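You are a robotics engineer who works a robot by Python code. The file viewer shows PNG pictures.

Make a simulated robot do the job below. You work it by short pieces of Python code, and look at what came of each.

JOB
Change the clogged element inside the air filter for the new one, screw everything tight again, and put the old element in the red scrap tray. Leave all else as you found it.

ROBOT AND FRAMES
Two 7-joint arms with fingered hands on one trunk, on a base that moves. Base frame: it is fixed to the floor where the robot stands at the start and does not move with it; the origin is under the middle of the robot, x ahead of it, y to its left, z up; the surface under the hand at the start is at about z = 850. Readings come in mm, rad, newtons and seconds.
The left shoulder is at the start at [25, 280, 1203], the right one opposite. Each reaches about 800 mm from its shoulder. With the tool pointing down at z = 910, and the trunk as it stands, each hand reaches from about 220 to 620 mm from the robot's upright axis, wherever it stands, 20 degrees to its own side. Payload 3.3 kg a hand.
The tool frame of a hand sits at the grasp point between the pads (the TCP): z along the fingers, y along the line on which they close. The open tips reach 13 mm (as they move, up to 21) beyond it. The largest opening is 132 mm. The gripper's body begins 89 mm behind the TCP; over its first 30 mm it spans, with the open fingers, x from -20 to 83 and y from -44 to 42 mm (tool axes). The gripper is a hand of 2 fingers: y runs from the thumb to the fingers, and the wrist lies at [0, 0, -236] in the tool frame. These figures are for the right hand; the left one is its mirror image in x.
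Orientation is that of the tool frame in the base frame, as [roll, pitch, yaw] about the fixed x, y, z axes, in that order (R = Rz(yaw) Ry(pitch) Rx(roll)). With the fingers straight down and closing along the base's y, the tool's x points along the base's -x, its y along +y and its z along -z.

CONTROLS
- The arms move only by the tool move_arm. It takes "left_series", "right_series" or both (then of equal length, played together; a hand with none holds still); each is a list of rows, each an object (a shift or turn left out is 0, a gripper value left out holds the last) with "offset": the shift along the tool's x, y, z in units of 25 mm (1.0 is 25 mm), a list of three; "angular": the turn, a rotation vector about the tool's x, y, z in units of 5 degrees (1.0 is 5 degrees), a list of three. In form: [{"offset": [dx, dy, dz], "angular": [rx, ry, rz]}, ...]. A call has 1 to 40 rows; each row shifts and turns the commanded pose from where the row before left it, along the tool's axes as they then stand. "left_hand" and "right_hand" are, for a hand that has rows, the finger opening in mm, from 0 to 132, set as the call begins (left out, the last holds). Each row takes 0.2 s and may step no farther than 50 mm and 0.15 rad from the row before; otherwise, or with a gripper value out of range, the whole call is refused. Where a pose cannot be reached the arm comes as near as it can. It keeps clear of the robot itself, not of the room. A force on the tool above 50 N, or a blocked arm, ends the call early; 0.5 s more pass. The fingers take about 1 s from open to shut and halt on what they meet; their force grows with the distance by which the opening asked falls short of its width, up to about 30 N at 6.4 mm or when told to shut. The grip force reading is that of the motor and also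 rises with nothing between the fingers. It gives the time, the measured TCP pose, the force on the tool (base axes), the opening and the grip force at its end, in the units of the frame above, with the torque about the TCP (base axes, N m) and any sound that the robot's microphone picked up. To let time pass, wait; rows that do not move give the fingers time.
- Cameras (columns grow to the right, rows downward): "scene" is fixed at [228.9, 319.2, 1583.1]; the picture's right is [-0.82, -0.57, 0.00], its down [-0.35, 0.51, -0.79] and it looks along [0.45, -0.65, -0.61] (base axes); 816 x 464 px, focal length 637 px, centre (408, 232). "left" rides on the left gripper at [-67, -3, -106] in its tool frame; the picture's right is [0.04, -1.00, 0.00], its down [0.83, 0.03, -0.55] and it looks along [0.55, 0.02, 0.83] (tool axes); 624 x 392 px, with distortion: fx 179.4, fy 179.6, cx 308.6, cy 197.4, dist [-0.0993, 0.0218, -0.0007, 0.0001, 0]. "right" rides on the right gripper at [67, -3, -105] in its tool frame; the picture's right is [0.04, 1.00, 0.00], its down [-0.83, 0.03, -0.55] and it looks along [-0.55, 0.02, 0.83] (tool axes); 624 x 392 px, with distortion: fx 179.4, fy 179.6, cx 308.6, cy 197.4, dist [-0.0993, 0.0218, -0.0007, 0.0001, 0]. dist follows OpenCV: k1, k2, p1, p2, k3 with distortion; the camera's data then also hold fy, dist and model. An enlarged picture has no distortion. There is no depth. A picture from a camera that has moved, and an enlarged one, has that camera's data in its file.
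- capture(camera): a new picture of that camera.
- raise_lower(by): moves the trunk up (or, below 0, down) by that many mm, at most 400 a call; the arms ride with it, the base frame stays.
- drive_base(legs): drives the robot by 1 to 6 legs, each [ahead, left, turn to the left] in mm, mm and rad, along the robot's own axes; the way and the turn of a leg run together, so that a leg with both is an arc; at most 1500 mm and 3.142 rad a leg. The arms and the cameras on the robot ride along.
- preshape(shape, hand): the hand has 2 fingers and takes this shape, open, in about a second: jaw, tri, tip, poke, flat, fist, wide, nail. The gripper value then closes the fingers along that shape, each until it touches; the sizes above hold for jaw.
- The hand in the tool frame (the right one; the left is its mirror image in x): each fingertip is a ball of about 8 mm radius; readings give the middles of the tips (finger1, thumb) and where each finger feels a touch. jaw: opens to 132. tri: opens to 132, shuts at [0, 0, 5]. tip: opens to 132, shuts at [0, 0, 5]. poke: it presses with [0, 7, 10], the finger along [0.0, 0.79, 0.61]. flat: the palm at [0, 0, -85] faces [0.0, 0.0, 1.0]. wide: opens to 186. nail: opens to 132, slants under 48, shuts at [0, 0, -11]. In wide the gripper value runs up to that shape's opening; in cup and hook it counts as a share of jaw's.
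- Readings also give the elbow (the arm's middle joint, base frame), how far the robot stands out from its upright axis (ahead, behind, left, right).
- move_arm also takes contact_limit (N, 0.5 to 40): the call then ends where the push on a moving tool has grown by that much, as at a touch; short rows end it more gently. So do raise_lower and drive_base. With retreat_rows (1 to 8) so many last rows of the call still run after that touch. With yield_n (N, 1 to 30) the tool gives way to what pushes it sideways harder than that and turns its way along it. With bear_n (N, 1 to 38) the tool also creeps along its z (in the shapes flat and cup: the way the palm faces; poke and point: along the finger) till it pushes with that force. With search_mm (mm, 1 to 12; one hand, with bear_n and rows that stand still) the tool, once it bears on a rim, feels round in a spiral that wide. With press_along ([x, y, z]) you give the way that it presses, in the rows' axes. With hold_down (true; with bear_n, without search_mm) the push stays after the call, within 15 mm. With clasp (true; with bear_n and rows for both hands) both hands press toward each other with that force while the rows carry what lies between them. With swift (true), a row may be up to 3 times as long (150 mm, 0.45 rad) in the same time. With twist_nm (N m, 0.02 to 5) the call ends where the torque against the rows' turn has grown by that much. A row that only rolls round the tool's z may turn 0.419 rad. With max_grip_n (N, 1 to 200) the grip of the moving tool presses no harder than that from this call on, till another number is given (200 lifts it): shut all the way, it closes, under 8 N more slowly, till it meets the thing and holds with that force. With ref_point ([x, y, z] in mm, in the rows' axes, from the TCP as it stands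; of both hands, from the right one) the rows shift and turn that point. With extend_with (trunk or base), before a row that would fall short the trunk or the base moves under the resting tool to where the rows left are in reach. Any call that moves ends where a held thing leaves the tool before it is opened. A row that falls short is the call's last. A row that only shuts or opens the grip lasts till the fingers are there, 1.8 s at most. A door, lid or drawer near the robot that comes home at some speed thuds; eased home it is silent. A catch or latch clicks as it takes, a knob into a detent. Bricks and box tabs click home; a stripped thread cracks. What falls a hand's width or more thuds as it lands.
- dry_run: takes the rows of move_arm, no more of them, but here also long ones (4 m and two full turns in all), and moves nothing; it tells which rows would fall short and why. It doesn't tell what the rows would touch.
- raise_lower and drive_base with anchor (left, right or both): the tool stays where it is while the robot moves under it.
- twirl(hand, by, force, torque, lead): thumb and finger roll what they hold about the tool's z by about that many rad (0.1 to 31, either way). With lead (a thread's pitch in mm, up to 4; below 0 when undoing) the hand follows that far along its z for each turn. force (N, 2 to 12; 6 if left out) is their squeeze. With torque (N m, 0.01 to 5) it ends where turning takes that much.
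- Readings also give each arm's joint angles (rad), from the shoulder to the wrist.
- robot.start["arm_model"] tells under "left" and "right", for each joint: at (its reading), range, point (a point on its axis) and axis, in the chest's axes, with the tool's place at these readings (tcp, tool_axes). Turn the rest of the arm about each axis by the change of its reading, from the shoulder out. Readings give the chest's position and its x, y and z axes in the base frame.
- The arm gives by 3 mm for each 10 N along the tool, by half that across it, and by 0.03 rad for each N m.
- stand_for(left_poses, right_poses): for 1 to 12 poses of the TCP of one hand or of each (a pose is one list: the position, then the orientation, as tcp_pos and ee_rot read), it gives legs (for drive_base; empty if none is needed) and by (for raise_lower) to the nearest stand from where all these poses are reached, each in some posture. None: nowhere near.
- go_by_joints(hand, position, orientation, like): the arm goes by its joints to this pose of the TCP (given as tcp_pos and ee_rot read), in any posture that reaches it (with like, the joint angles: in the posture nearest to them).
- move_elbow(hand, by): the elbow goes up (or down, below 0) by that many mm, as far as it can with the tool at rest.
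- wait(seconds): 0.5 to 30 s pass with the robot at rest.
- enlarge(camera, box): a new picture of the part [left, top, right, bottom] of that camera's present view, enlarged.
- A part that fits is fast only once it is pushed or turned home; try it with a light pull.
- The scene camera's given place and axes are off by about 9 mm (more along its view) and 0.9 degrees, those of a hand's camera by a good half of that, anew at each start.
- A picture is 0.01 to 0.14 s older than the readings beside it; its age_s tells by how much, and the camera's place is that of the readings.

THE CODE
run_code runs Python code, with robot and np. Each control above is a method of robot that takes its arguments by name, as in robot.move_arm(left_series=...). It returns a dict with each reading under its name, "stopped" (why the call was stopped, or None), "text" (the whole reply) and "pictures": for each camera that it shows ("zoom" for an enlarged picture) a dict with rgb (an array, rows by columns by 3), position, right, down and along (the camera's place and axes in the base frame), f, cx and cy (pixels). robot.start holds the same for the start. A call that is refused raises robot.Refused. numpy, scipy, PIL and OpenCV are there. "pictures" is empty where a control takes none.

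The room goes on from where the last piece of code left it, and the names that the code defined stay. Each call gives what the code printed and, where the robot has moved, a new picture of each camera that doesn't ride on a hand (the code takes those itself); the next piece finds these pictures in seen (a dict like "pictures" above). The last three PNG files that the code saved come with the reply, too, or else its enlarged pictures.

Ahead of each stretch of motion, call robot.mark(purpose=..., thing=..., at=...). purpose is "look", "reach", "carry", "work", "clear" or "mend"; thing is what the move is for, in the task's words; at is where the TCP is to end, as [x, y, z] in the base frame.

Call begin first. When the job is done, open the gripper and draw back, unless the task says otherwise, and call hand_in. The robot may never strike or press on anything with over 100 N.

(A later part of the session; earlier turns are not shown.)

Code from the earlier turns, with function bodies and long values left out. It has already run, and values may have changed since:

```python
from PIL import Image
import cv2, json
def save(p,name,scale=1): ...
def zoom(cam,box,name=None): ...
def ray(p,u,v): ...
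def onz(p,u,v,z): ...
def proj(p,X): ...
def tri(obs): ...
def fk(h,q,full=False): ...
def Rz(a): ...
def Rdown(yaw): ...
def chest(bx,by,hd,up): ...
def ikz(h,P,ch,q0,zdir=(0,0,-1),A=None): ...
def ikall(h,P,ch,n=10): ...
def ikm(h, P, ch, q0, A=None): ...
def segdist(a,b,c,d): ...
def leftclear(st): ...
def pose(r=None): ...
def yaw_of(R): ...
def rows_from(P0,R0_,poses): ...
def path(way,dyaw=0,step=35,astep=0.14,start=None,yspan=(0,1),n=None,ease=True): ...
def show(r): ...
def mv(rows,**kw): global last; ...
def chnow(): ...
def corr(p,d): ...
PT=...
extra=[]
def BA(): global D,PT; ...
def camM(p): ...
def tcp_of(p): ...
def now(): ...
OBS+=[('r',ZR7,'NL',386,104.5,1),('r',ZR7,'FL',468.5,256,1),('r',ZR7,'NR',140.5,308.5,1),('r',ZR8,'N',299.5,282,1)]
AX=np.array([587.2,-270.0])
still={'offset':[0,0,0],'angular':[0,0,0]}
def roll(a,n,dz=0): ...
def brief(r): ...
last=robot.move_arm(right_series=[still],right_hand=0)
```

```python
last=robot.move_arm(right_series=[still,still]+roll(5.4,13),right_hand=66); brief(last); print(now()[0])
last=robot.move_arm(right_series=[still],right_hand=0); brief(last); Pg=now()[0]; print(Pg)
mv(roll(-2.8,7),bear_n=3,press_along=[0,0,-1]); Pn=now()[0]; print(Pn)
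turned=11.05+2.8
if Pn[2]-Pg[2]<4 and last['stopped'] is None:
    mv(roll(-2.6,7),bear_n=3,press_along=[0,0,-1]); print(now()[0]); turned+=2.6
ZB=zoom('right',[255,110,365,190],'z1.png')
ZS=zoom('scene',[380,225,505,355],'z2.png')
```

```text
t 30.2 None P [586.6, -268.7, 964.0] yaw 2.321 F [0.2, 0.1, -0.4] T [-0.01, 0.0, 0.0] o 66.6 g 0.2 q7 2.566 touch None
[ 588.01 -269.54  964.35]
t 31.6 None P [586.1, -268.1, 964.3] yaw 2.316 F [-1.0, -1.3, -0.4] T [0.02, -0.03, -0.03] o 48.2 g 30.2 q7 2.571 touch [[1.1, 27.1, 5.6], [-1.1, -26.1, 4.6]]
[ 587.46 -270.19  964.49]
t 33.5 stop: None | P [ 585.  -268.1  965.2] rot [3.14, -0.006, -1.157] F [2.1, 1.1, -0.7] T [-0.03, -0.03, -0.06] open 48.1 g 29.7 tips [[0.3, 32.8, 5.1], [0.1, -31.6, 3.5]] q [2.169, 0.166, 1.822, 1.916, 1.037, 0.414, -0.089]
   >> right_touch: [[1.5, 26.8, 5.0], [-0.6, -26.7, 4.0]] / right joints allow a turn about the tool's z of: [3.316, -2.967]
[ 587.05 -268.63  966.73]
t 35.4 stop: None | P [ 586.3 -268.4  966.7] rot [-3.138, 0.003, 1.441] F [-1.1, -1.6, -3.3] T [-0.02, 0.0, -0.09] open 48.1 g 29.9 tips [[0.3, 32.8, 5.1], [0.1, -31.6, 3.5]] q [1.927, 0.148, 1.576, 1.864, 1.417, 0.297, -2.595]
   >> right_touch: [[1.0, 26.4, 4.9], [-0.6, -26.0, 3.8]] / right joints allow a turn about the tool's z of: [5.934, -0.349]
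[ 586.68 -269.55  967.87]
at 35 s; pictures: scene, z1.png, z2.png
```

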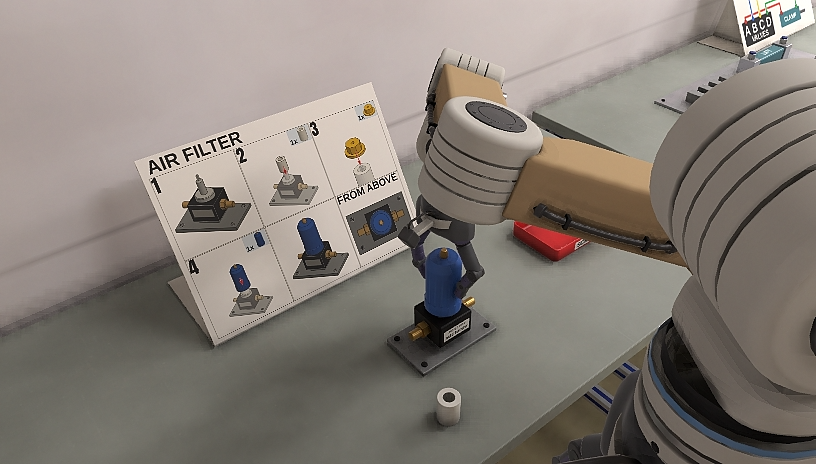

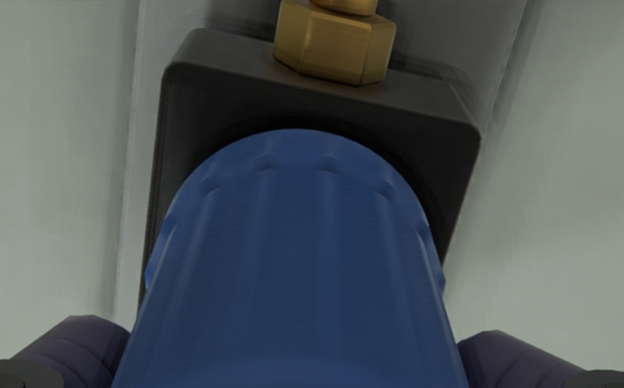

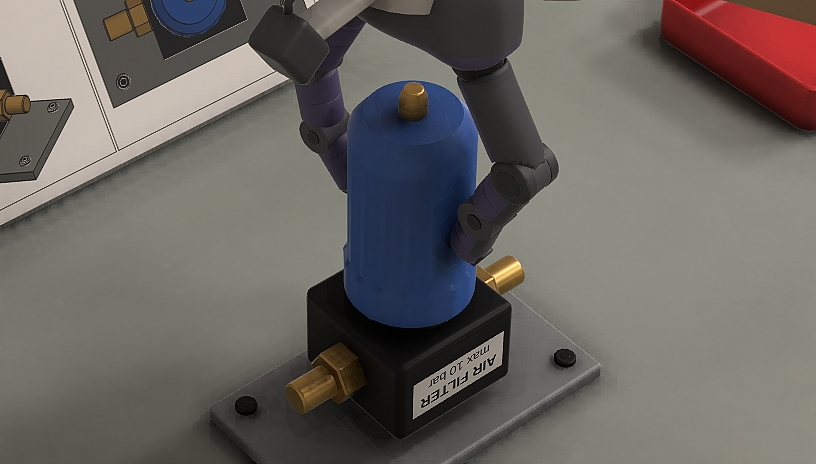

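```python
last=robot.move_arm(right_series=[still,still]+roll(5.4,13),right_hand=66); brief(last); print(now()[0])
last=robot.move_arm(right_series=[still],right_hand=0); brief(last); Pg=now()[0]; print(Pg)
mv(roll(-3.2,8),bear_n=3,press_along=[0,0,-1]); Pn=now()[0]; print(Pn)
turned+=3.2
if Pn[2]-Pg[2]<3.5 and last['stopped'] is None:
    mv(roll(-2.2,6),bear_n=3,press_along=[0,0,-1]); print(now()[0]); turned+=2.2
ZB=zoom('right',[255,110,365,190],'z1.png')
ZS=zoom('scene',[380,225,505,355],'z2.png')
```

```text
t 40.3 None P [588.2, -268.5, 969.1] yaw 2.314 F [0.6, 0.8, 0.3] T [0.03, -0.04, -0.01] o 65.5 g 0.1 q7 2.578 touch None
[ 587.93 -269.67  969.5 ]
t 41.7 None P [585.8, -266.6, 969.0] yaw 2.32 F [-2.0, -1.5, 0.1] T [0.06, -0.03, -0.01] o 46.8 g 30.1 q7 2.571 touch [[0.2, 25.7, 4.9], [-0.3, -25.4, 4.7]]
[ 587.43 -268.94  969.58]
t 43.8 stop: None | P [ 587.  -268.2  971.7] rot [3.137, -0.006, -0.762] F [-0.3, 0.3, -2.0] T [0.02, 0.0, 0.0] open 46.4 g 30.0 tips [[-0.4, 31.5, 4.9], [0.0, -31.1, 4.4]] q [2.138, 0.154, 1.77, 1.904, 1.112, 0.414, -0.463]
   >> right_touch: [[0.0, 25.6, 5.5], [-0.7, -26.4, 3.3]] / right joints allow a turn about the tool's z of: [3.665, -2.618]
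[ 585.92 -268.77  971.86]
t 45.5 stop: None | P [ 586.7 -267.7  973.7] rot [3.137, 0.005, 1.441] F [0.7, 0.0, -2.1] T [0.04, -0.02, -0.01] open 46.4 g 30.3 tips [[-0.4, 31.5, 4.9], [0.0, -31.1, 4.4]] q [1.937, 0.14, 1.56, 1.869, 1.422, 0.309, -2.595]
   >> right_touch: [[0.0, 25.6, 4.8], [1.0, -26.2, 4.3]] / right joints allow a turn about the tool's z of: [5.76, -0.349]
[ 586.15 -271.04  974.97]
at 45 s; pictures: scene, z1.png, z2.png
```

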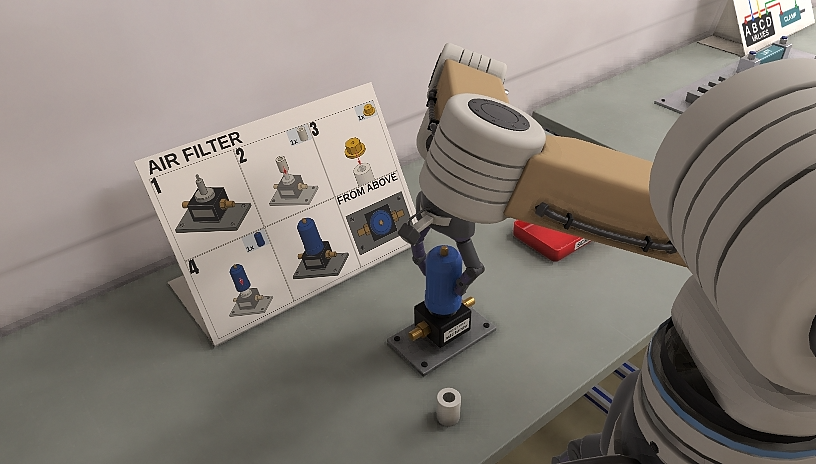

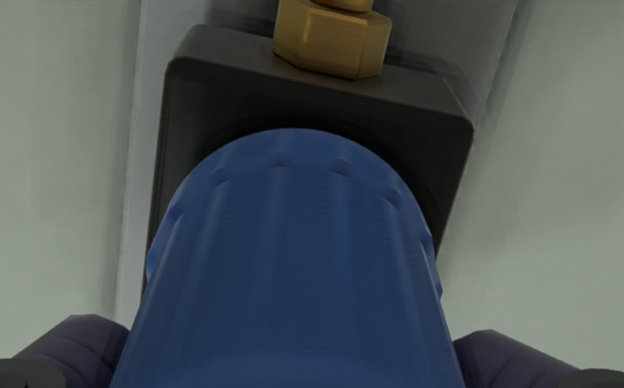

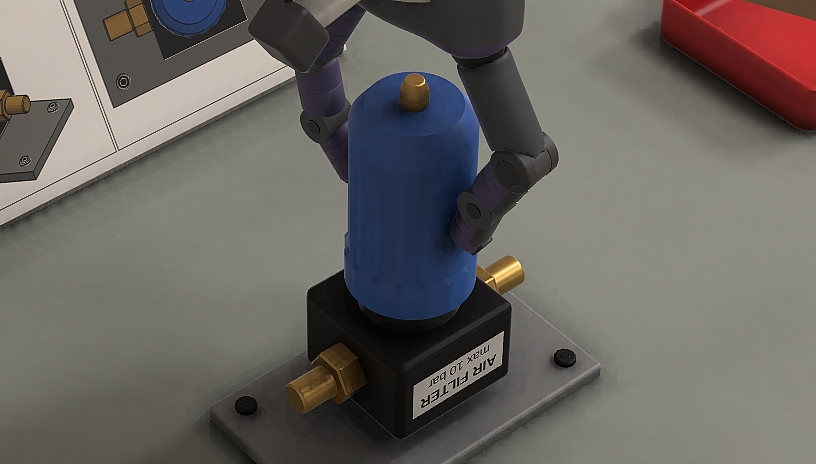

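```python
robot.mark(purpose='carry',thing='bowl of the air filter',at=[595,-435,900])
P,R=now()
mv(path([[*AX,P[2]+15]],start=(P,R),n=2),contact_limit=6)
if last['stopped'] is None and last['right_force'][2]>-4:
    P,R=now()
    mv(path([[*AX,1065]],start=(P,R),step=22,dyaw=-0.3))
print(now()[0])
ZS=zoom('scene',[380,225,505,355],'z2.png')
```

```text
t 47.1 stop: None | P [ 586.9 -267.   988.3] rot [-3.135, -0.003, 1.436] F [0.6, 0.1, -1.1] T [0.0, -0.01, 0.02] open 46.4 g 30.0 tips [[-0.4, 31.5, 4.9], [0.0, -31.1, 4.4]] q [2.014, 0.143, 1.583, 1.857, 1.379, 0.377, -2.592]
   >> right_touch: [[-0.2, 26.5, 4.9], [-0.3, -26.3, 3.6]] / right joints allow a turn about the tool's z of: [5.934, -0.349]
t 48.6 stop: None | P [ 588.2 -268.1 1063.7] rot [3.136, 0.001, 1.139] F [-1.4, -0.1, -1.5] T [-0.01, 0.02, 0.0] open 46.4 g 30.3 tips [[-0.4, 31.5, 4.9], [0.0, -31.1, 4.4]] q [2.342, 0.101, 1.642, 1.815, 1.196, 0.67, -2.283]
   >> right_touch: [[-0.6, 25.8, 5.3], [-0.3, -25.4, 4.0]] / right joints allow a turn about the tool's z of: [5.76, -0.698]
[ 589.02 -269.93 1063.87]
at 49 s; pictures: scene, z2.png
```

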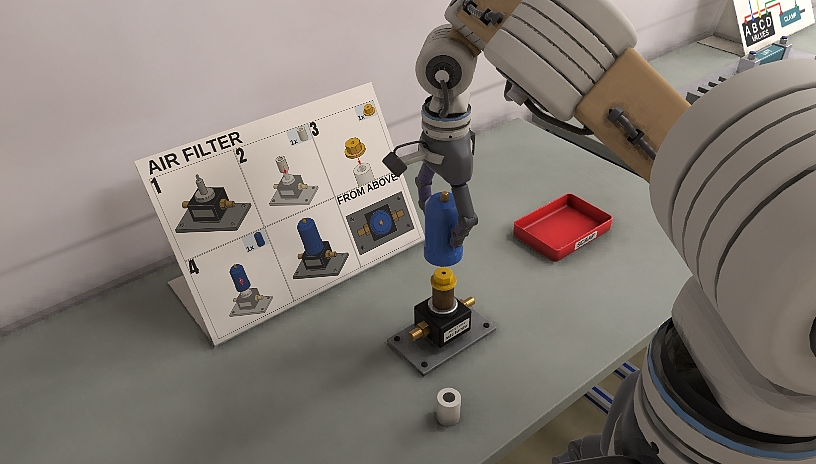

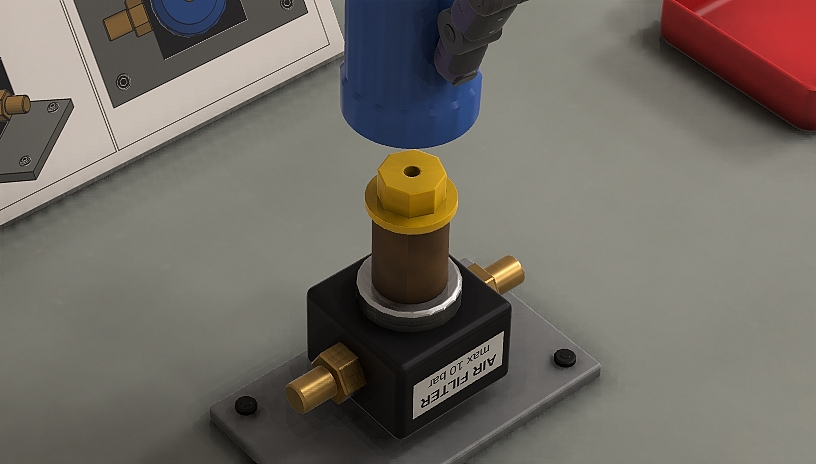

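```python
ZS4=zoom('scene',[410,250,480,325],'z1.png')
ZR9=zoom('right',[260,70,360,170],'z2.png')
q=corr(ZS4,D['s'])
def circ(c,r,z,n=60):
    a=np.linspace(0,2*np.pi,n); return np.c_[c[0]+r*np.cos(a),c[1]+r*np.sin(a),np.full(n,z)]
for z in range(1020,895,-10): print(z,proj(q,[*AX,z]))
print('mm/px',(np.r_[AX,970]-q['position'])@q['along']/q['f'])
```

```text
1020 [[403.1   -6.25]]
1010 [[402.18  27.79]]
1000 [[401.28  61.36]]
990 [[400.39  94.48]]
980 [[399.52 127.16]]
970 [[398.65 159.4 ]]
960 [[397.8  191.22]]
950 [[396.95 222.62]]
940 [[396.12 253.61]]
930 [[395.3 284.2]]
920 [[394.49 314.4 ]]
910 [[393.69 344.21]]
900 [[392.9  373.64]]
mm/px 0.233688870478334
at 49 s; pictures: z1.png, z2.png
```

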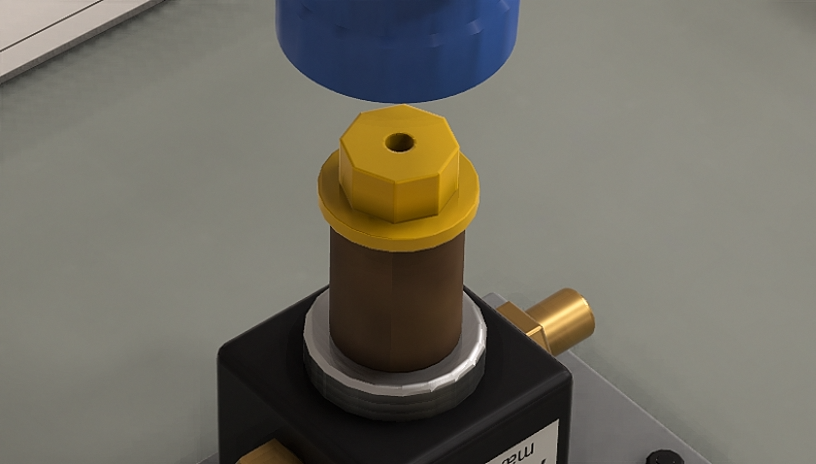

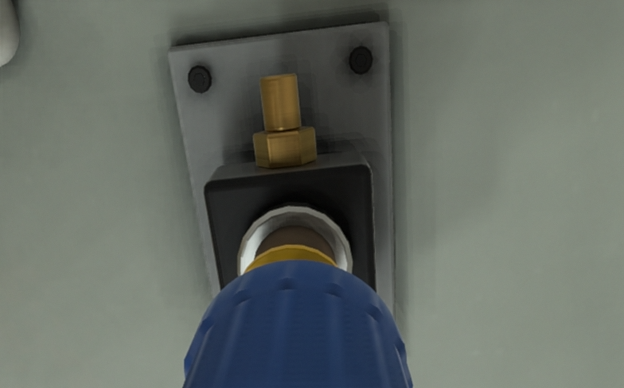

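```python
BS=np.array([590.,-435.])
P,R=now(); P=(P+pose()[0])/2
rows=path([[589,-340,1060],[*BS,1000],[*BS,913]],start=(P,R),dyaw=-2.0,step=26,yspan=(0,1))
print(len(rows),robot.dry_run(right_series=rows)['text'])
mv(rows); P,R=now(); print(P)
mv(path([[P[0],P[1],P[2]-22]],start=(P,R),n=8,ease=False),contact_limit=3)
print(now()[0])
ZS=zoom('scene',[440,190,570,310],'z2.png')
```

```text
15 every row is in reach
right fingertips at the last pose, as now bent (base frame): [[566.0, -455.0, 909.0], [614.0, -415.0, 910.0]]
t 52.2 stop: None | P [ 590.8 -434.7  914.5] rot [3.138, -0.004, -0.861] F [-0.6, -0.4, -1.7] T [-0.01, -0.02, 0.03] open 46.3 g 30.4 tips [[-0.4, 31.5, 4.9], [0.0, -31.1, 4.4]] q [2.412, 0.705, 1.815, 1.745, 0.653, 0.449, -0.853]
   >> right_touch: [[0.0, 26.8, 4.9], [0.2, -25.7, 3.8]] / right joints allow a turn about the tool's z of: [4.189, -2.443]
[ 588.35 -435.58  917.04]
t 54.2 stop: stopped in row 8 (right hand): the force on the tool changed by as much as was asked; the commanded pose now lies on the row's line, as far along as the tool got | P [ 590.7 -435.2  897.7] rot [-3.137, 0.006, -0.859] F [0.8, 0.6, -0.4] T [0.01, 0.04, -0.04] open 46.4 g 29.8 tips [[-0.4, 31.5, 4.9], [0.0, -31.1, 4.4]] q [2.382, 0.745, 1.85, 1.728, 0.651, 0.422, -0.857]
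   >> right_touch: [[0.4, 25.7, 5.2], [-0.7, -25.9, 4.4]] / right joints allow a turn about the tool's z of: [4.189, -2.443] / stopped in row 8 (right hand): the force on the tool changed by as much as was asked; the commanded pose now lies on the row's line, as far along as the tool got
[ 588.09 -435.57  898.83]
at 54 s; pictures: scene, z2.png
```

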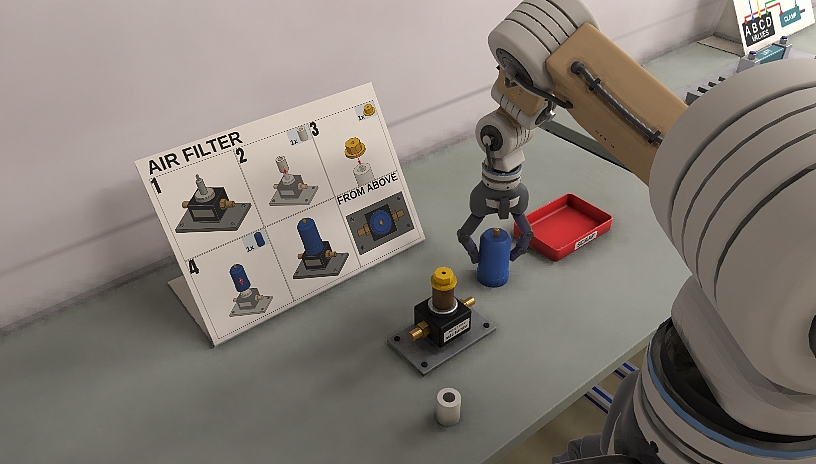

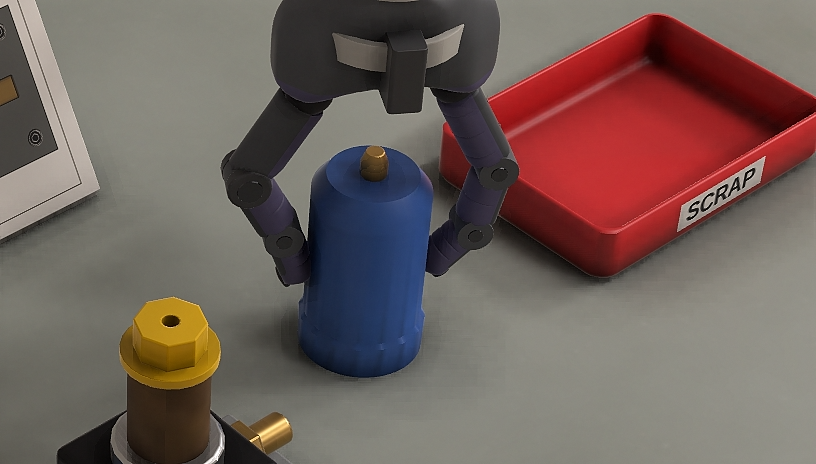

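```python
BOWL_POSE=now(); BOWL_READ=pose(); ZBref=zoom('right',[230,110,390,290]); 
q=corr(ZS4,D['s'])
cs=np.array([onz(q,u,v,975.7) for u,v in [(402,104),(443,117),(459,146),(439,174),(394,183),(354,168),(340,138),(361,111)]])
c=cs.mean(0); an=np.arctan2(cs[:,1]-c[1],cs[:,0]-c[0]); print(c,np.linalg.norm(cs-c,axis=1),np.degrees(an)%45)
corner=np.angle(np.mean(np.exp(8j*an)))/8; flat=corner+np.pi/8; print(np.degrees(flat))
def near_flat(y,flat): return flat+np.round((y-flat)/(np.pi/4))*np.pi/4
yt=near_flat(2.25,flat); print('yaw target',yt)
robot.mark(purpose='clear',thing='bowl of the air filter',at=[*BS,985])
last=robot.move_arm(right_series=[still,still]+path([[BOWL_POSE[0][0],BOWL_POSE[0][1],975]],start=BOWL_POSE,step=30,dyaw=-0.4),right_hand=72); brief(last)
robot.mark(purpose='reach',thing='nut on the element',at=[*AX,976])
P,R=now(); P=(P+pose()[0])/2
dy=(yt-yaw_of(R))%(2*np.pi)-2*np.pi; print(dy)
rows=path([[589,-400,1012],[587.5,-300,1020],[*AX,1005]],start=(P,R),dyaw=dy,astep=.148)
print(len(rows))
mv(rows,right_hand=50); print(now()[0])
ZR10=zoom('right',[265,125,355,205],'z1.png')
ZS=zoom('scene',[400,225,490,325],'z2.png')
```

```text
[ 586.95 -269.53  975.7 ] [13.67 13.86 13.96 14.14 14.16 13.88 13.78 14.06] [29.24 29.17 28.63 27.87 27.59 28.84 27.42 26.57]
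5.66743097980887
yaw target 2.455109820919538
t 56.8 None P [589.1, -435.7, 974.0] yaw -1.265 F [-0.5, -0.1, 0.1] T [-0.01, -0.01, 0.03] o 71.6 g 0.1 q7 -0.468 touch None
-2.563297334335388
18
t 60.7 stop: None | P [ 588.3 -268.2 1004.8] rot [-3.14, 0.003, 2.46] F [-0.3, -0.9, 1.3] T [-0.02, 0.02, -0.02] open 49.9 g 0.1 tips [[-0.4, 32.4, 4.5], [0.0, -33.0, 5.5]] q [2.62, 0.262, 2.149, 1.946, 0.398, 0.637, 2.396]
   >> right joints allow a turn about the tool's z of: [0.698, -5.585]
[ 587.5  -268.89 1004.3 ]
at 61 s; pictures: scene, z1.png, z2.png
```

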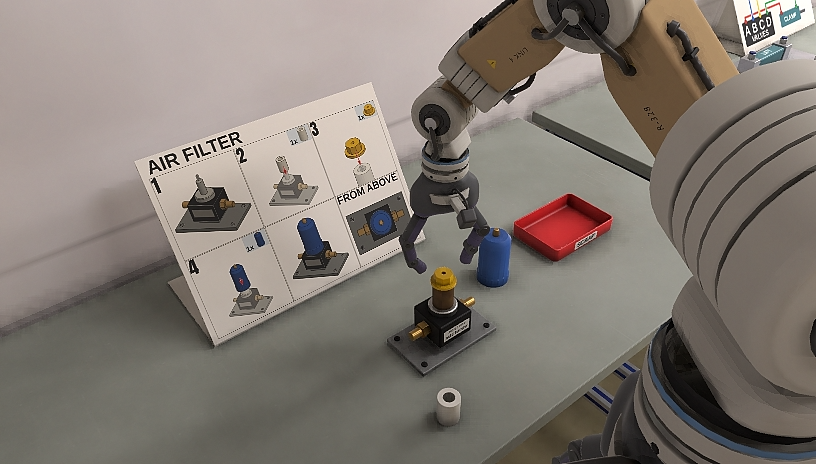

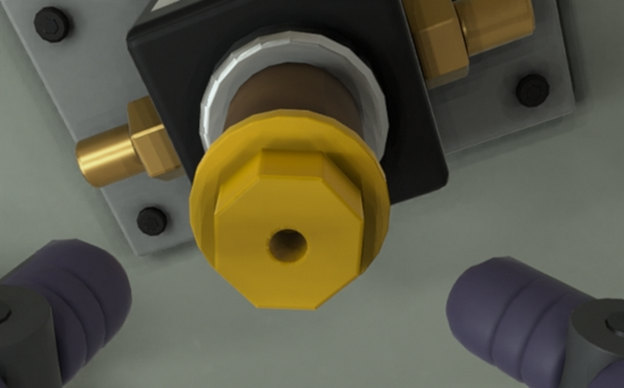

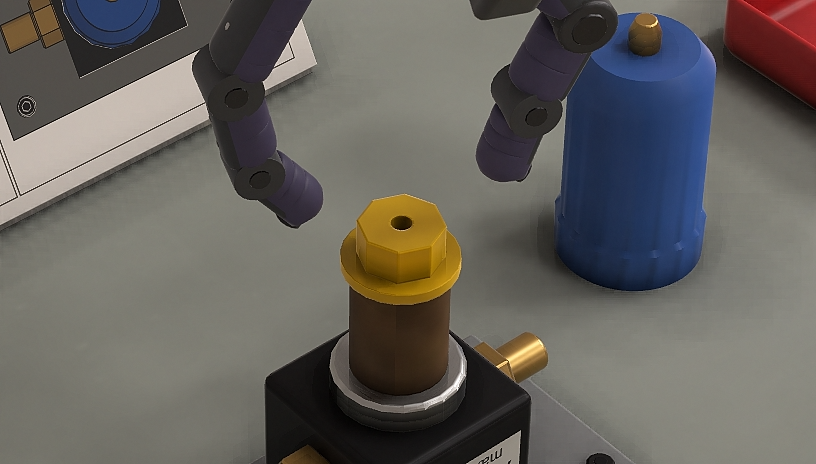

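```python
def toolcam(p):
    P,R=tcp_of(p); q=corr(p,D['r']); t=dict(q)
    t['position']=R.T@(q['position']-P)
    for k in ('right','down','along'): t[k]=R.T@q[k]
    return t
OBS+=[('r',ZR10,'NL',None,None,0)][:0]
OBS+=[('r',ZR10,'NR',51,24,1),('r',ZR10,'FR',151,220.5,1),('r',ZR10,'FL',532.5,90.5,1),('r',ZR10,'H',288,245.5,1),('s',ZS4,'H',399,141.5,1),('r',ZR9,'NL',199.5,78.5,1),('r',ZR9,'FL',360.5,59.5,1)]
PT['H']=np.r_[AX,975.7]
extra.append(lambda D,X:(X['H'][:2]-X['T'][:2])/.1)
BA()
t=toolcam(ZR10); P,R=now(); zt=P[2]-PT['H'][2]
print('nut in tool',onz(t,288,245.5,zt), 'flats',np.linalg.norm(onz(t,216,240,zt)-onz(t,361,246,zt)))
print('world offset',R@onz(t,288,245.5,zt))
```

```text
r [ 3.28 -0.65 -0.58] [-0.22 -0.16 -0.03]
s [-0.83 -1.41 -1.84] [ 0.03 -0.67  0.53]
l [ 0.3  -0.56  0.57] [-0.02 -0.05 -0.05]
E [ 499.45 -147.22  886.62] [0.29 0.3  2.39]
N [ 587.09 -269.47 1011.44] [0.23 0.24 2.28]
T [ 587.07 -269.47  999.09] [0.25 0.25 2.38]
NL [ 573.95 -199.54  854.73] [0.21 0.22 2.35]
NR [ 537.11 -320.49  854.73] [0.26 0.3  2.35]
FR [ 600.1  -339.17  854.72] [0.34 0.35 2.35]
FL [ 636.9  -218.66  854.72] [0.24 0.23 2.35]
H [ 587.06 -269.46  975.24] [0.26 0.27 2.32]
res [0.2 0.8 0.3 0.4 0.2 0.1 0.3 0.2 0.3 0.6 0.8 0.3 0.4 0.1 0.3 0.5 0.2 0.1
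 0.3 0.6 0.1 0.4 0.1 0.1 0.2 0.6 0.4 0.5 0.9 1.  0.9 0.5 0.3 0.1 0.2]
nut in tool [ 0.48 -0.55 29.06] flats 25.33749470938663
world offset [ -0.82  -0.2  -29.06]
at 61 s; pictures: none, as the robot has not moved
```

```python
AX=PT['H'][:2].copy()
def tool_rows(d,n=1,a=0): return [{'offset':(np.array(d,float)/n/25).tolist(),'angular':[0,0,np.degrees(a/n)/5]}]*n
last=robot.move_arm(right_series=tool_rows([0.4,-0.5,28.2],3),right_hand=42); brief(last); print(now()[0])
ZR11=zoom('right',[265,140,355,220],'z1.png')
t=toolcam(ZR11)
for z in (-1,0,1,2,3): print(z,proj(t,[0,0,z]))
ZS=zoom('scene',[400,225,490,325],'z2.png')
```

```text
t 61.9 None P [585.8, -269.9, 977.8] yaw 2.453 F [0.5, -0.3, 0.7] T [-0.01, 0.0, -0.01] o 41.8 g 0.0 q7 2.391 touch None
[ 586.9  -269.74  976.47]
-1 [[287.8  269.28]]
0 [[287.92 265.53]]
1 [[288.05 261.82]]
2 [[288.17 258.17]]
3 [[288.29 254.56]]
at 62 s; pictures: scene, z1.png, z2.png
```

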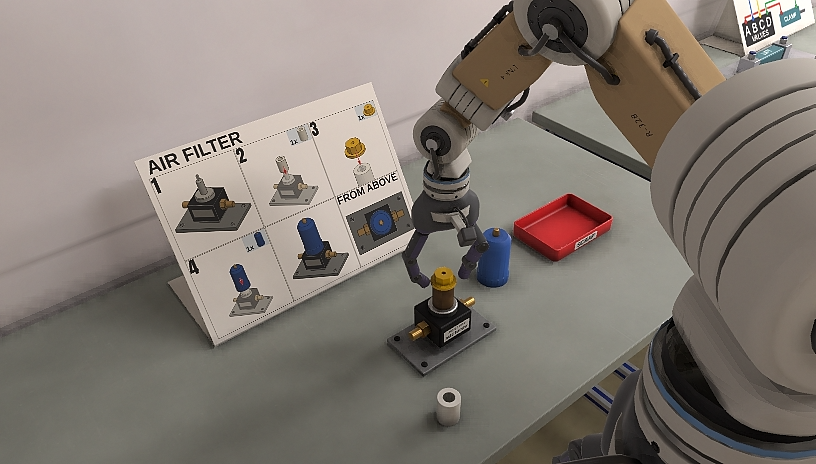

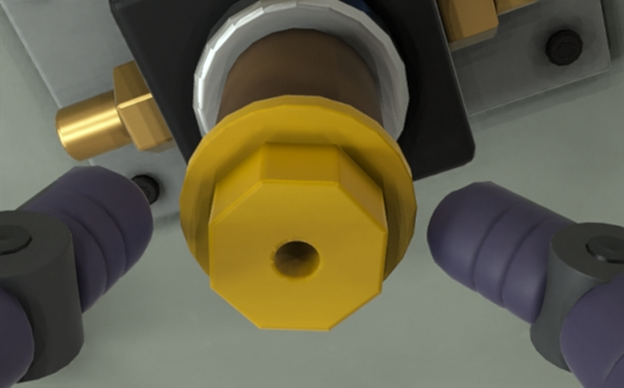

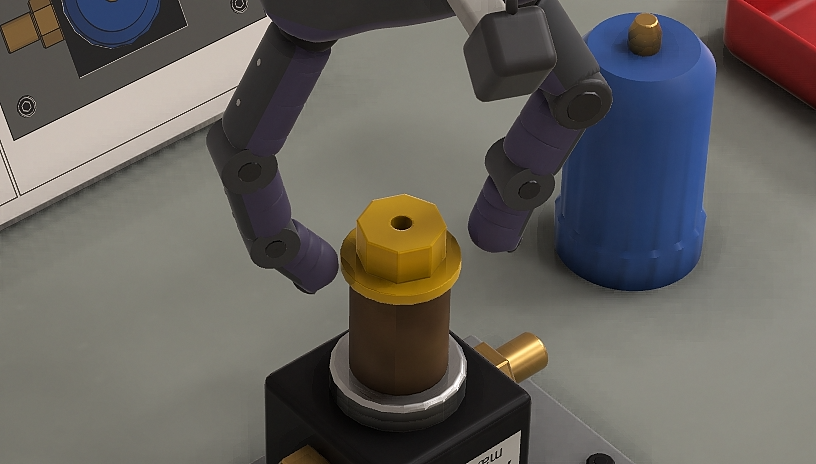

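```python
print(last['right_fingertips'])
P,R=now()
def draw(p,curves,name,scale=2):
    im=np.ascontiguousarray(cv2.resize(np.asarray(p['rgb']).astype(np.uint8),None,fx=scale,fy=scale,interpolation=cv2.INTER_CUBIC))
    for uv,col in curves:
        cv2.polylines(im,[np.round(((uv+.5)*scale-.5)*16).astype(np.int32)],False,col,1,cv2.LINE_AA,4)
    Image.fromarray(im).save(name)
def ball(q,c,r=8):
    d=c-q['position']; d/=np.linalg.norm(d); a=np.cross(d,[1,.3,0]); a/=np.linalg.norm(a); b=np.cross(d,a); t=np.linspace(0,2*np.pi,50)[:,None]
    return proj(q,c+r*(np.cos(t)*a+np.sin(t)*b))
t=toolcam(ZR11); qs=corr(ZS,D['s'])
cv=[];cs=[]
for z,col in ((5,(255,0,0)),(10,(0,255,0))):
    for y in (29,-29):
        cv.append((ball(t,np.array([0,y,z],float)),col)); cs.append((ball(qs,P+R@np.array([0,y,z],float)),col))
draw(ZR11,cv,'z1.png'); draw(ZS,cs,'z2.png')
```

```text
[[0.4, 29.8, 4.2], [0.2, -30.0, 4.9]]
at 62 s; pictures: z1.png, z2.png
```

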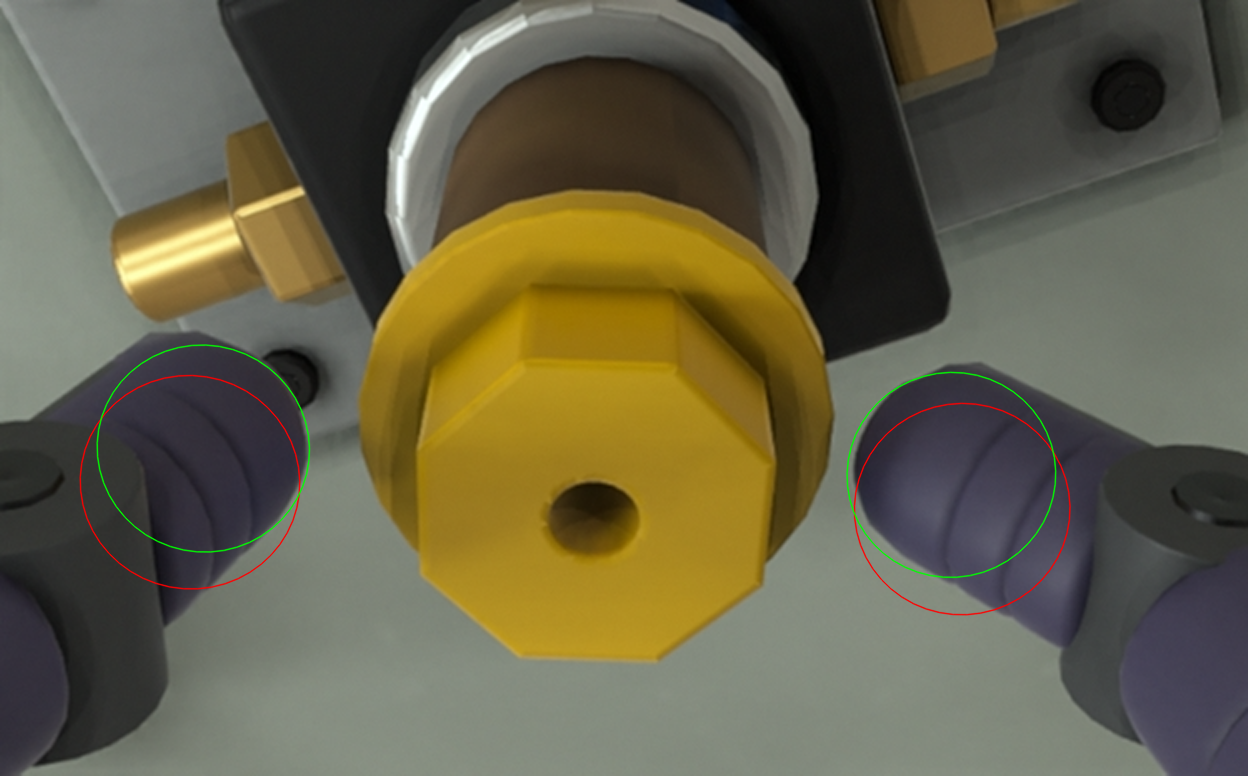

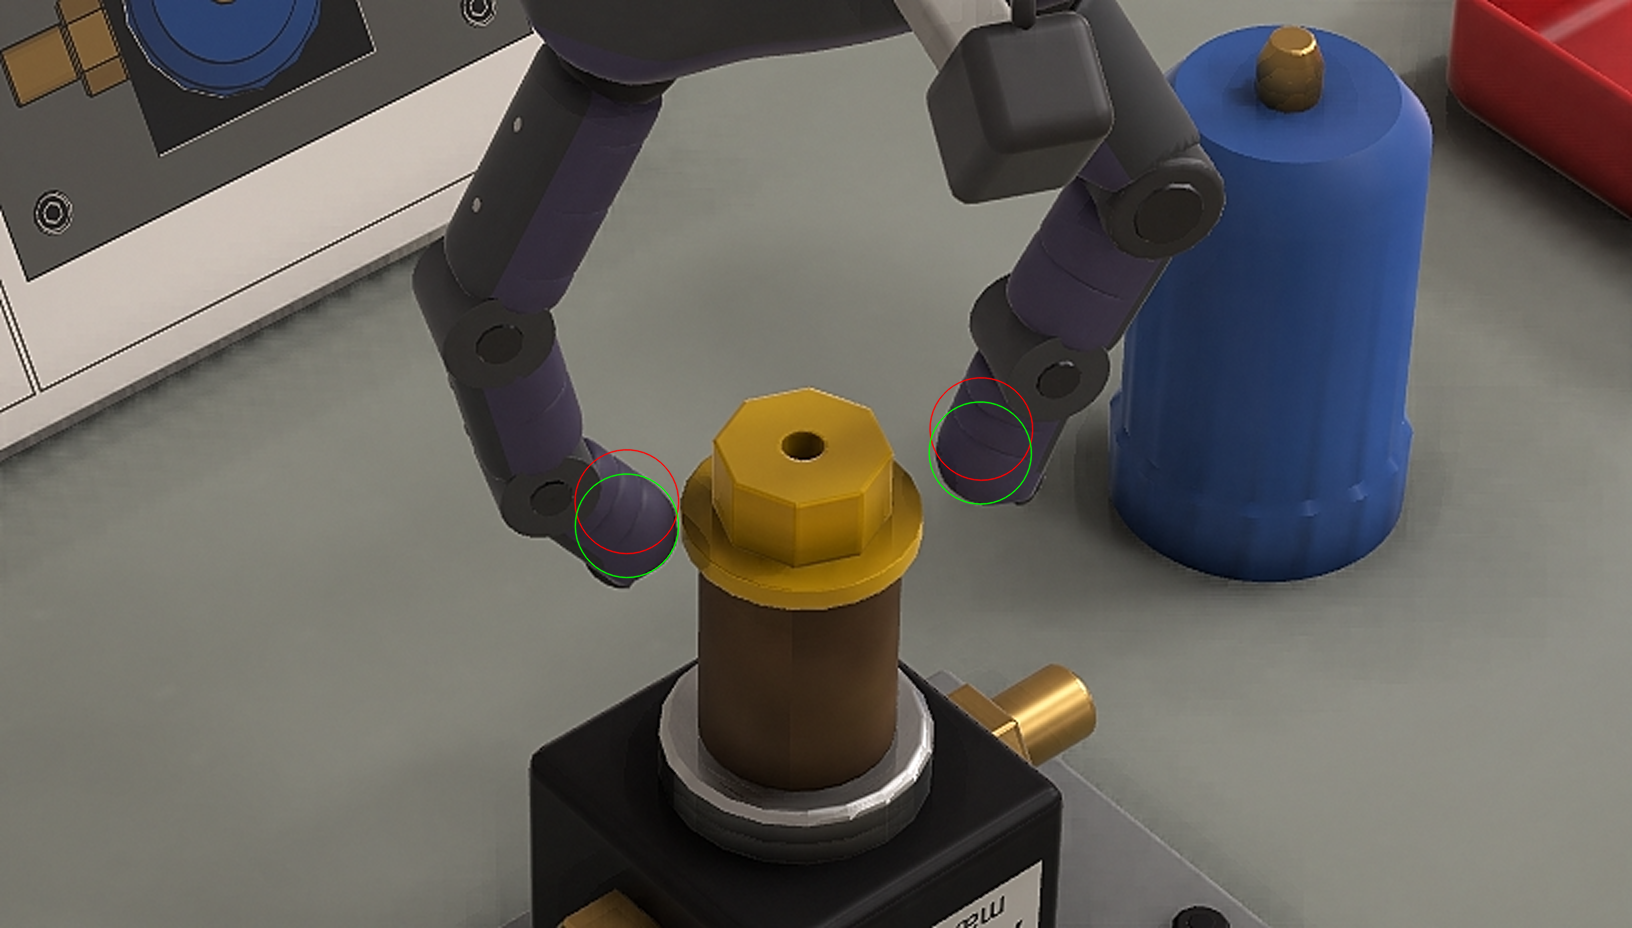

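```python
last=robot.move_arm(right_series=tool_rows([0,0.9,-4.6],1)); brief(last)
last=robot.move_arm(right_series=[still],right_hand=0); brief(last); print(now()[0],last['right_fingertips'])
ZR12=zoom('right',[265,140,355,220],'z1.png')
ZS=zoom('scene',[400,225,490,325],'z2.png')
```

```text
t 62.5 None P [588.7, -268.3, 980.6] yaw 2.453 F [-0.3, -0.7, 0.1] T [-0.01, 0.01, 0.0] o 40.9 g 0.0 q7 2.395 touch None
t 63.7 None P [588.5, -268.4, 980.5] yaw 2.454 F [0.8, 0.7, 0.2] T [0.23, -0.17, 0.0] o 21.5 g 29.8 q7 2.393 touch [[0.1, 16.6, 11.5], [0.5, -13.2, 4.2]]
[ 588.16 -270.18  981.14] [[-0.2, 17.4, 4.7], [0.2, -18.9, 3.7]]
at 64 s; pictures: scene, z1.png, z2.png
```

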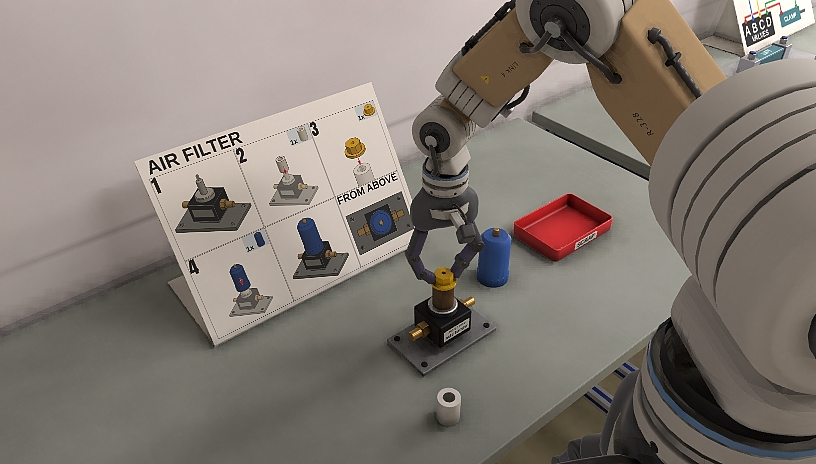

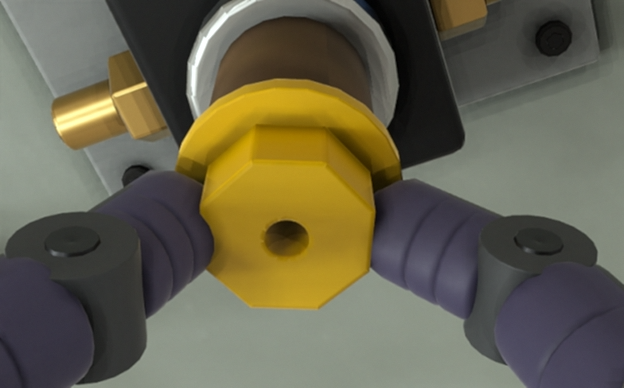

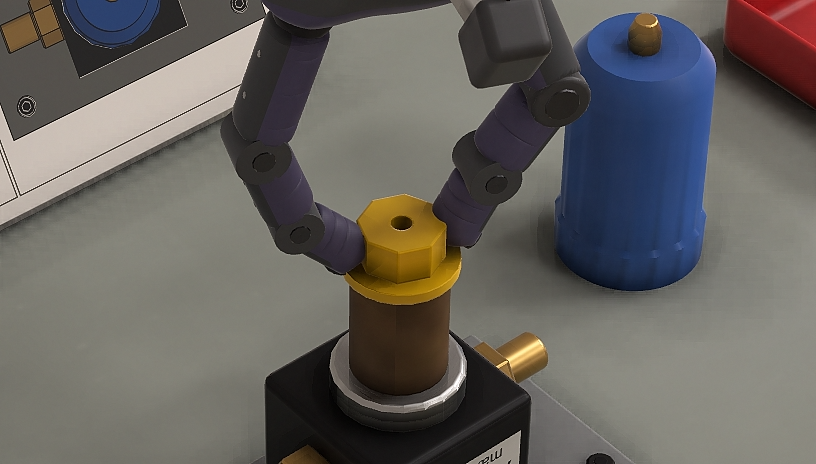

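```python
robot.mark(purpose='work',thing='nut on the element (unscrew)',at=[*AX,982])
last=robot.move_arm(right_series=tool_rows([0,0,-0.5],2,-0.10)); brief(last)
ZA=zoom('right',[265,140,355,220],'z1.png')
last=robot.move_arm(right_series=tool_rows([0,0,-0.3],2,-0.2)); brief(last)
last=robot.move_arm(right_series=tool_rows([0,0,-0.2],2,-0.485)); brief(last)
ZB=zoom('right',[265,140,355,220],'z2.png')
```

```text
t 64.4 None P [588.6, -268.3, 980.4] yaw 2.549 F [-0.5, -3.4, 0.2] T [0.2, -0.15, -0.02] o 21.6 g 29.6 q7 2.304 touch [[0.3, 15.5, 11.8], [0.4, -13.1, 4.8]]
t 65.1 None P [588.5, -268.1, 980.5] yaw 2.755 F [-0.1, -2.1, 0.8] T [0.2, -0.08, 0.0] o 21.6 g 30.3 q7 2.11 touch [[-0.3, 16.3, 11.6], [-0.2, -12.6, 4.2]]
t 65.9 None P [587.8, -268.6, 981.1] yaw -3.044 F [-0.7, -2.6, -0.6] T [0.21, 0.06, -0.03] o 21.6 g 29.8 q7 1.656 touch [[1.5, 15.2, 11.6], [0.3, -13.0, 4.5]]
at 66 s; pictures: scene, z1.png, z2.png
```

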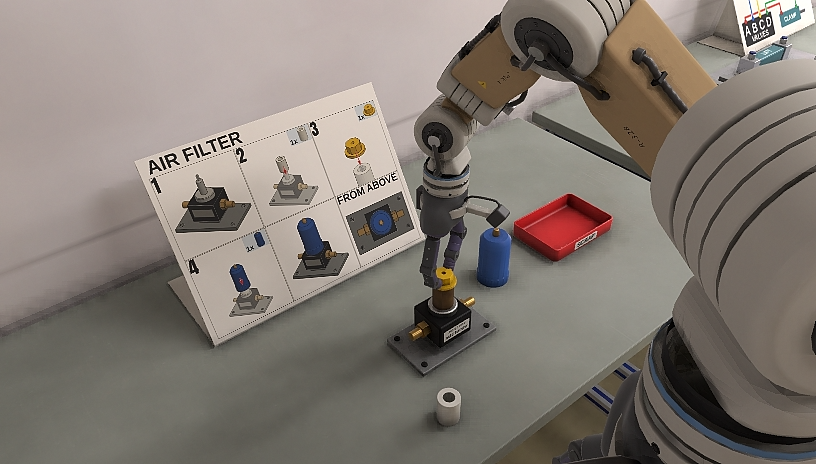

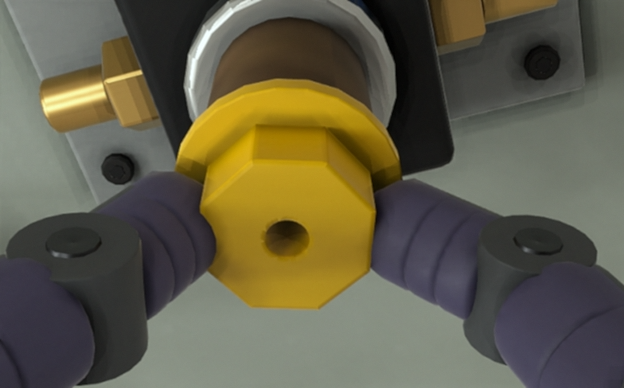

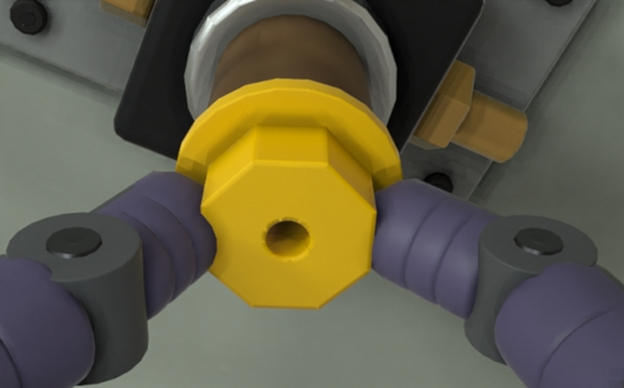

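```python
Pg=now()[0]; print(Pg)
mv(roll(-4.713,12),bear_n=2,press_along=[0,0,-1]); print(now()[0])
nturn=5.498
ZB=zoom('right',[265,140,355,220],'z1.png')
ZS=zoom('scene',[400,225,490,325],'z2.png')
```

```text
[ 589.01 -268.38  981.23]
t 68.8 stop: None | P [ 587.3 -269.8  981.8] rot [3.139, 0.007, 1.675] F [-5.9, -6.2, -3.7] T [-0.08, -0.14, -0.05] open 20.1 g 30.4 tips [[0.3, 18.4, 6.6], [-0.6, -18.7, 3.8]] q [1.986, 0.136, 1.58, 1.864, 1.382, 0.347, -2.829]
   >> right_touch: [[-1.0, 15.6, 11.6], [0.4, -13.9, 4.6]] / right joints allow a turn about the tool's z of: [6.109, -0.175]
[ 588.15 -271.39  982.82]
at 69 s; pictures: scene, z1.png, z2.png
```

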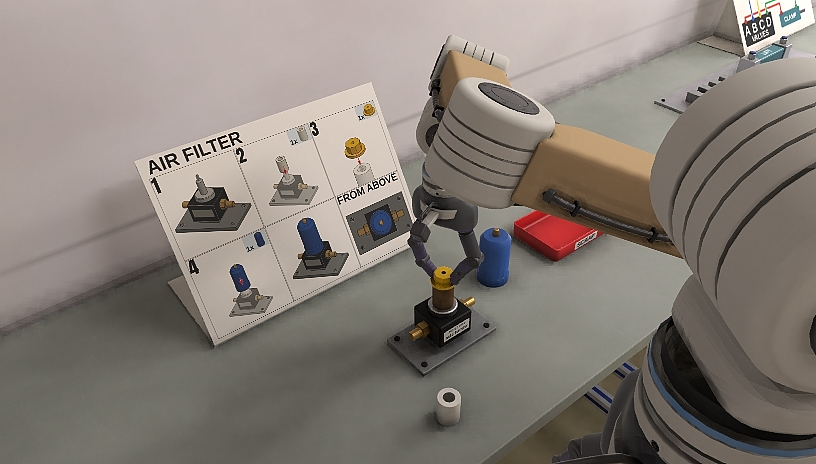

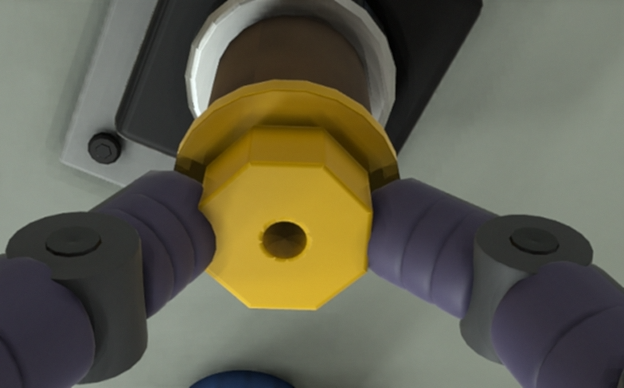

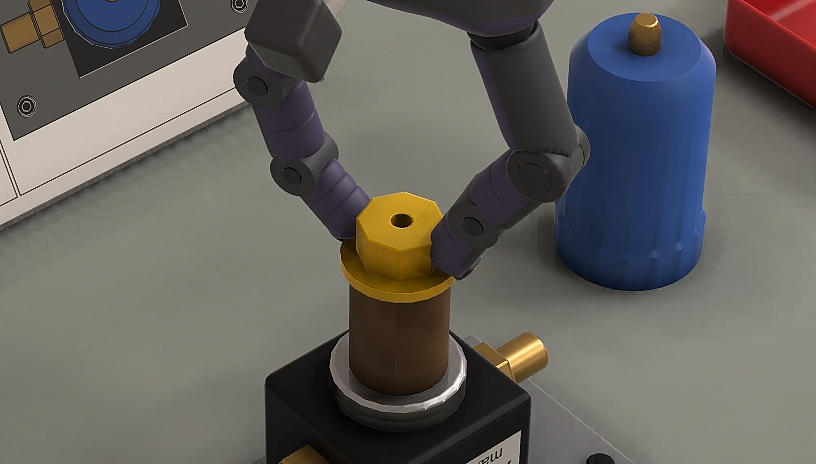

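```python
def world_rows(d,a,n):
    """n rows: roll a about tool z while shifting d (base axes)"""
    R=now()[1]; rows=[]
    for i in range(n):
        rows.append({'offset':(R.T@np.array(d,float)/n/25).tolist(),'angular':[0,0,np.degrees(a/n)/5]})
        R=R@Rz(a/n)
    return rows
def nut_stroke(d=(0,0,0)):
    global last,nturn
    last=robot.move_arm(right_series=[still]+world_rows(d,5.498,14),right_hand=40); brief(last)
    last=robot.move_arm(right_series=[still],right_hand=0); brief(last); Pg=now()[0]
    last=robot.move_arm(right_series=roll(-5.498,14),bear_n=2,press_along=[0,0,-1]); brief(last); Pn=now()[0]
    nturn+=5.498; print('rise',Pn[2]-Pg[2],Pg,Pn,'turned',nturn); return Pn[2]-Pg[2]
nut_stroke((-0.4,-0.5,0.6))
ZB=zoom('right',[265,140,355,220],'z1.png')
ZS=zoom('scene',[400,225,490,325],'z2.png')
```

```text
t 73.7 None P [588.7, -267.3, 983.8] yaw 2.447 F [0.4, 0.5, 0.2] T [0.0, 0.0, -0.01] o 39.4 g 0.0 q7 2.417 touch None
t 75.7 None P [588.4, -267.6, 983.6] yaw 2.454 F [-0.7, -0.8, -0.1] T [-0.01, -0.01, 0.0] o 20.3 g 30.1 q7 2.41 touch [[-0.2, 10.1, 4.4], [0.1, -14.3, 4.0]]
t 78.9 None P [587.9, -269.8, 985.5] yaw 1.674 F [-4.9, -6.3, -0.8] T [-0.02, 0.0, -0.01] o 20.1 g 29.9 q7 -2.815 touch [[-0.2, 11.6, 5.3], [-0.2, -13.2, 3.7]]
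rise 1.4534179489478447 [ 588.8  -268.44  985.03] [ 588.6  -270.66  986.48] turned 10.996
at 79 s; pictures: scene, z1.png, z2.png
```

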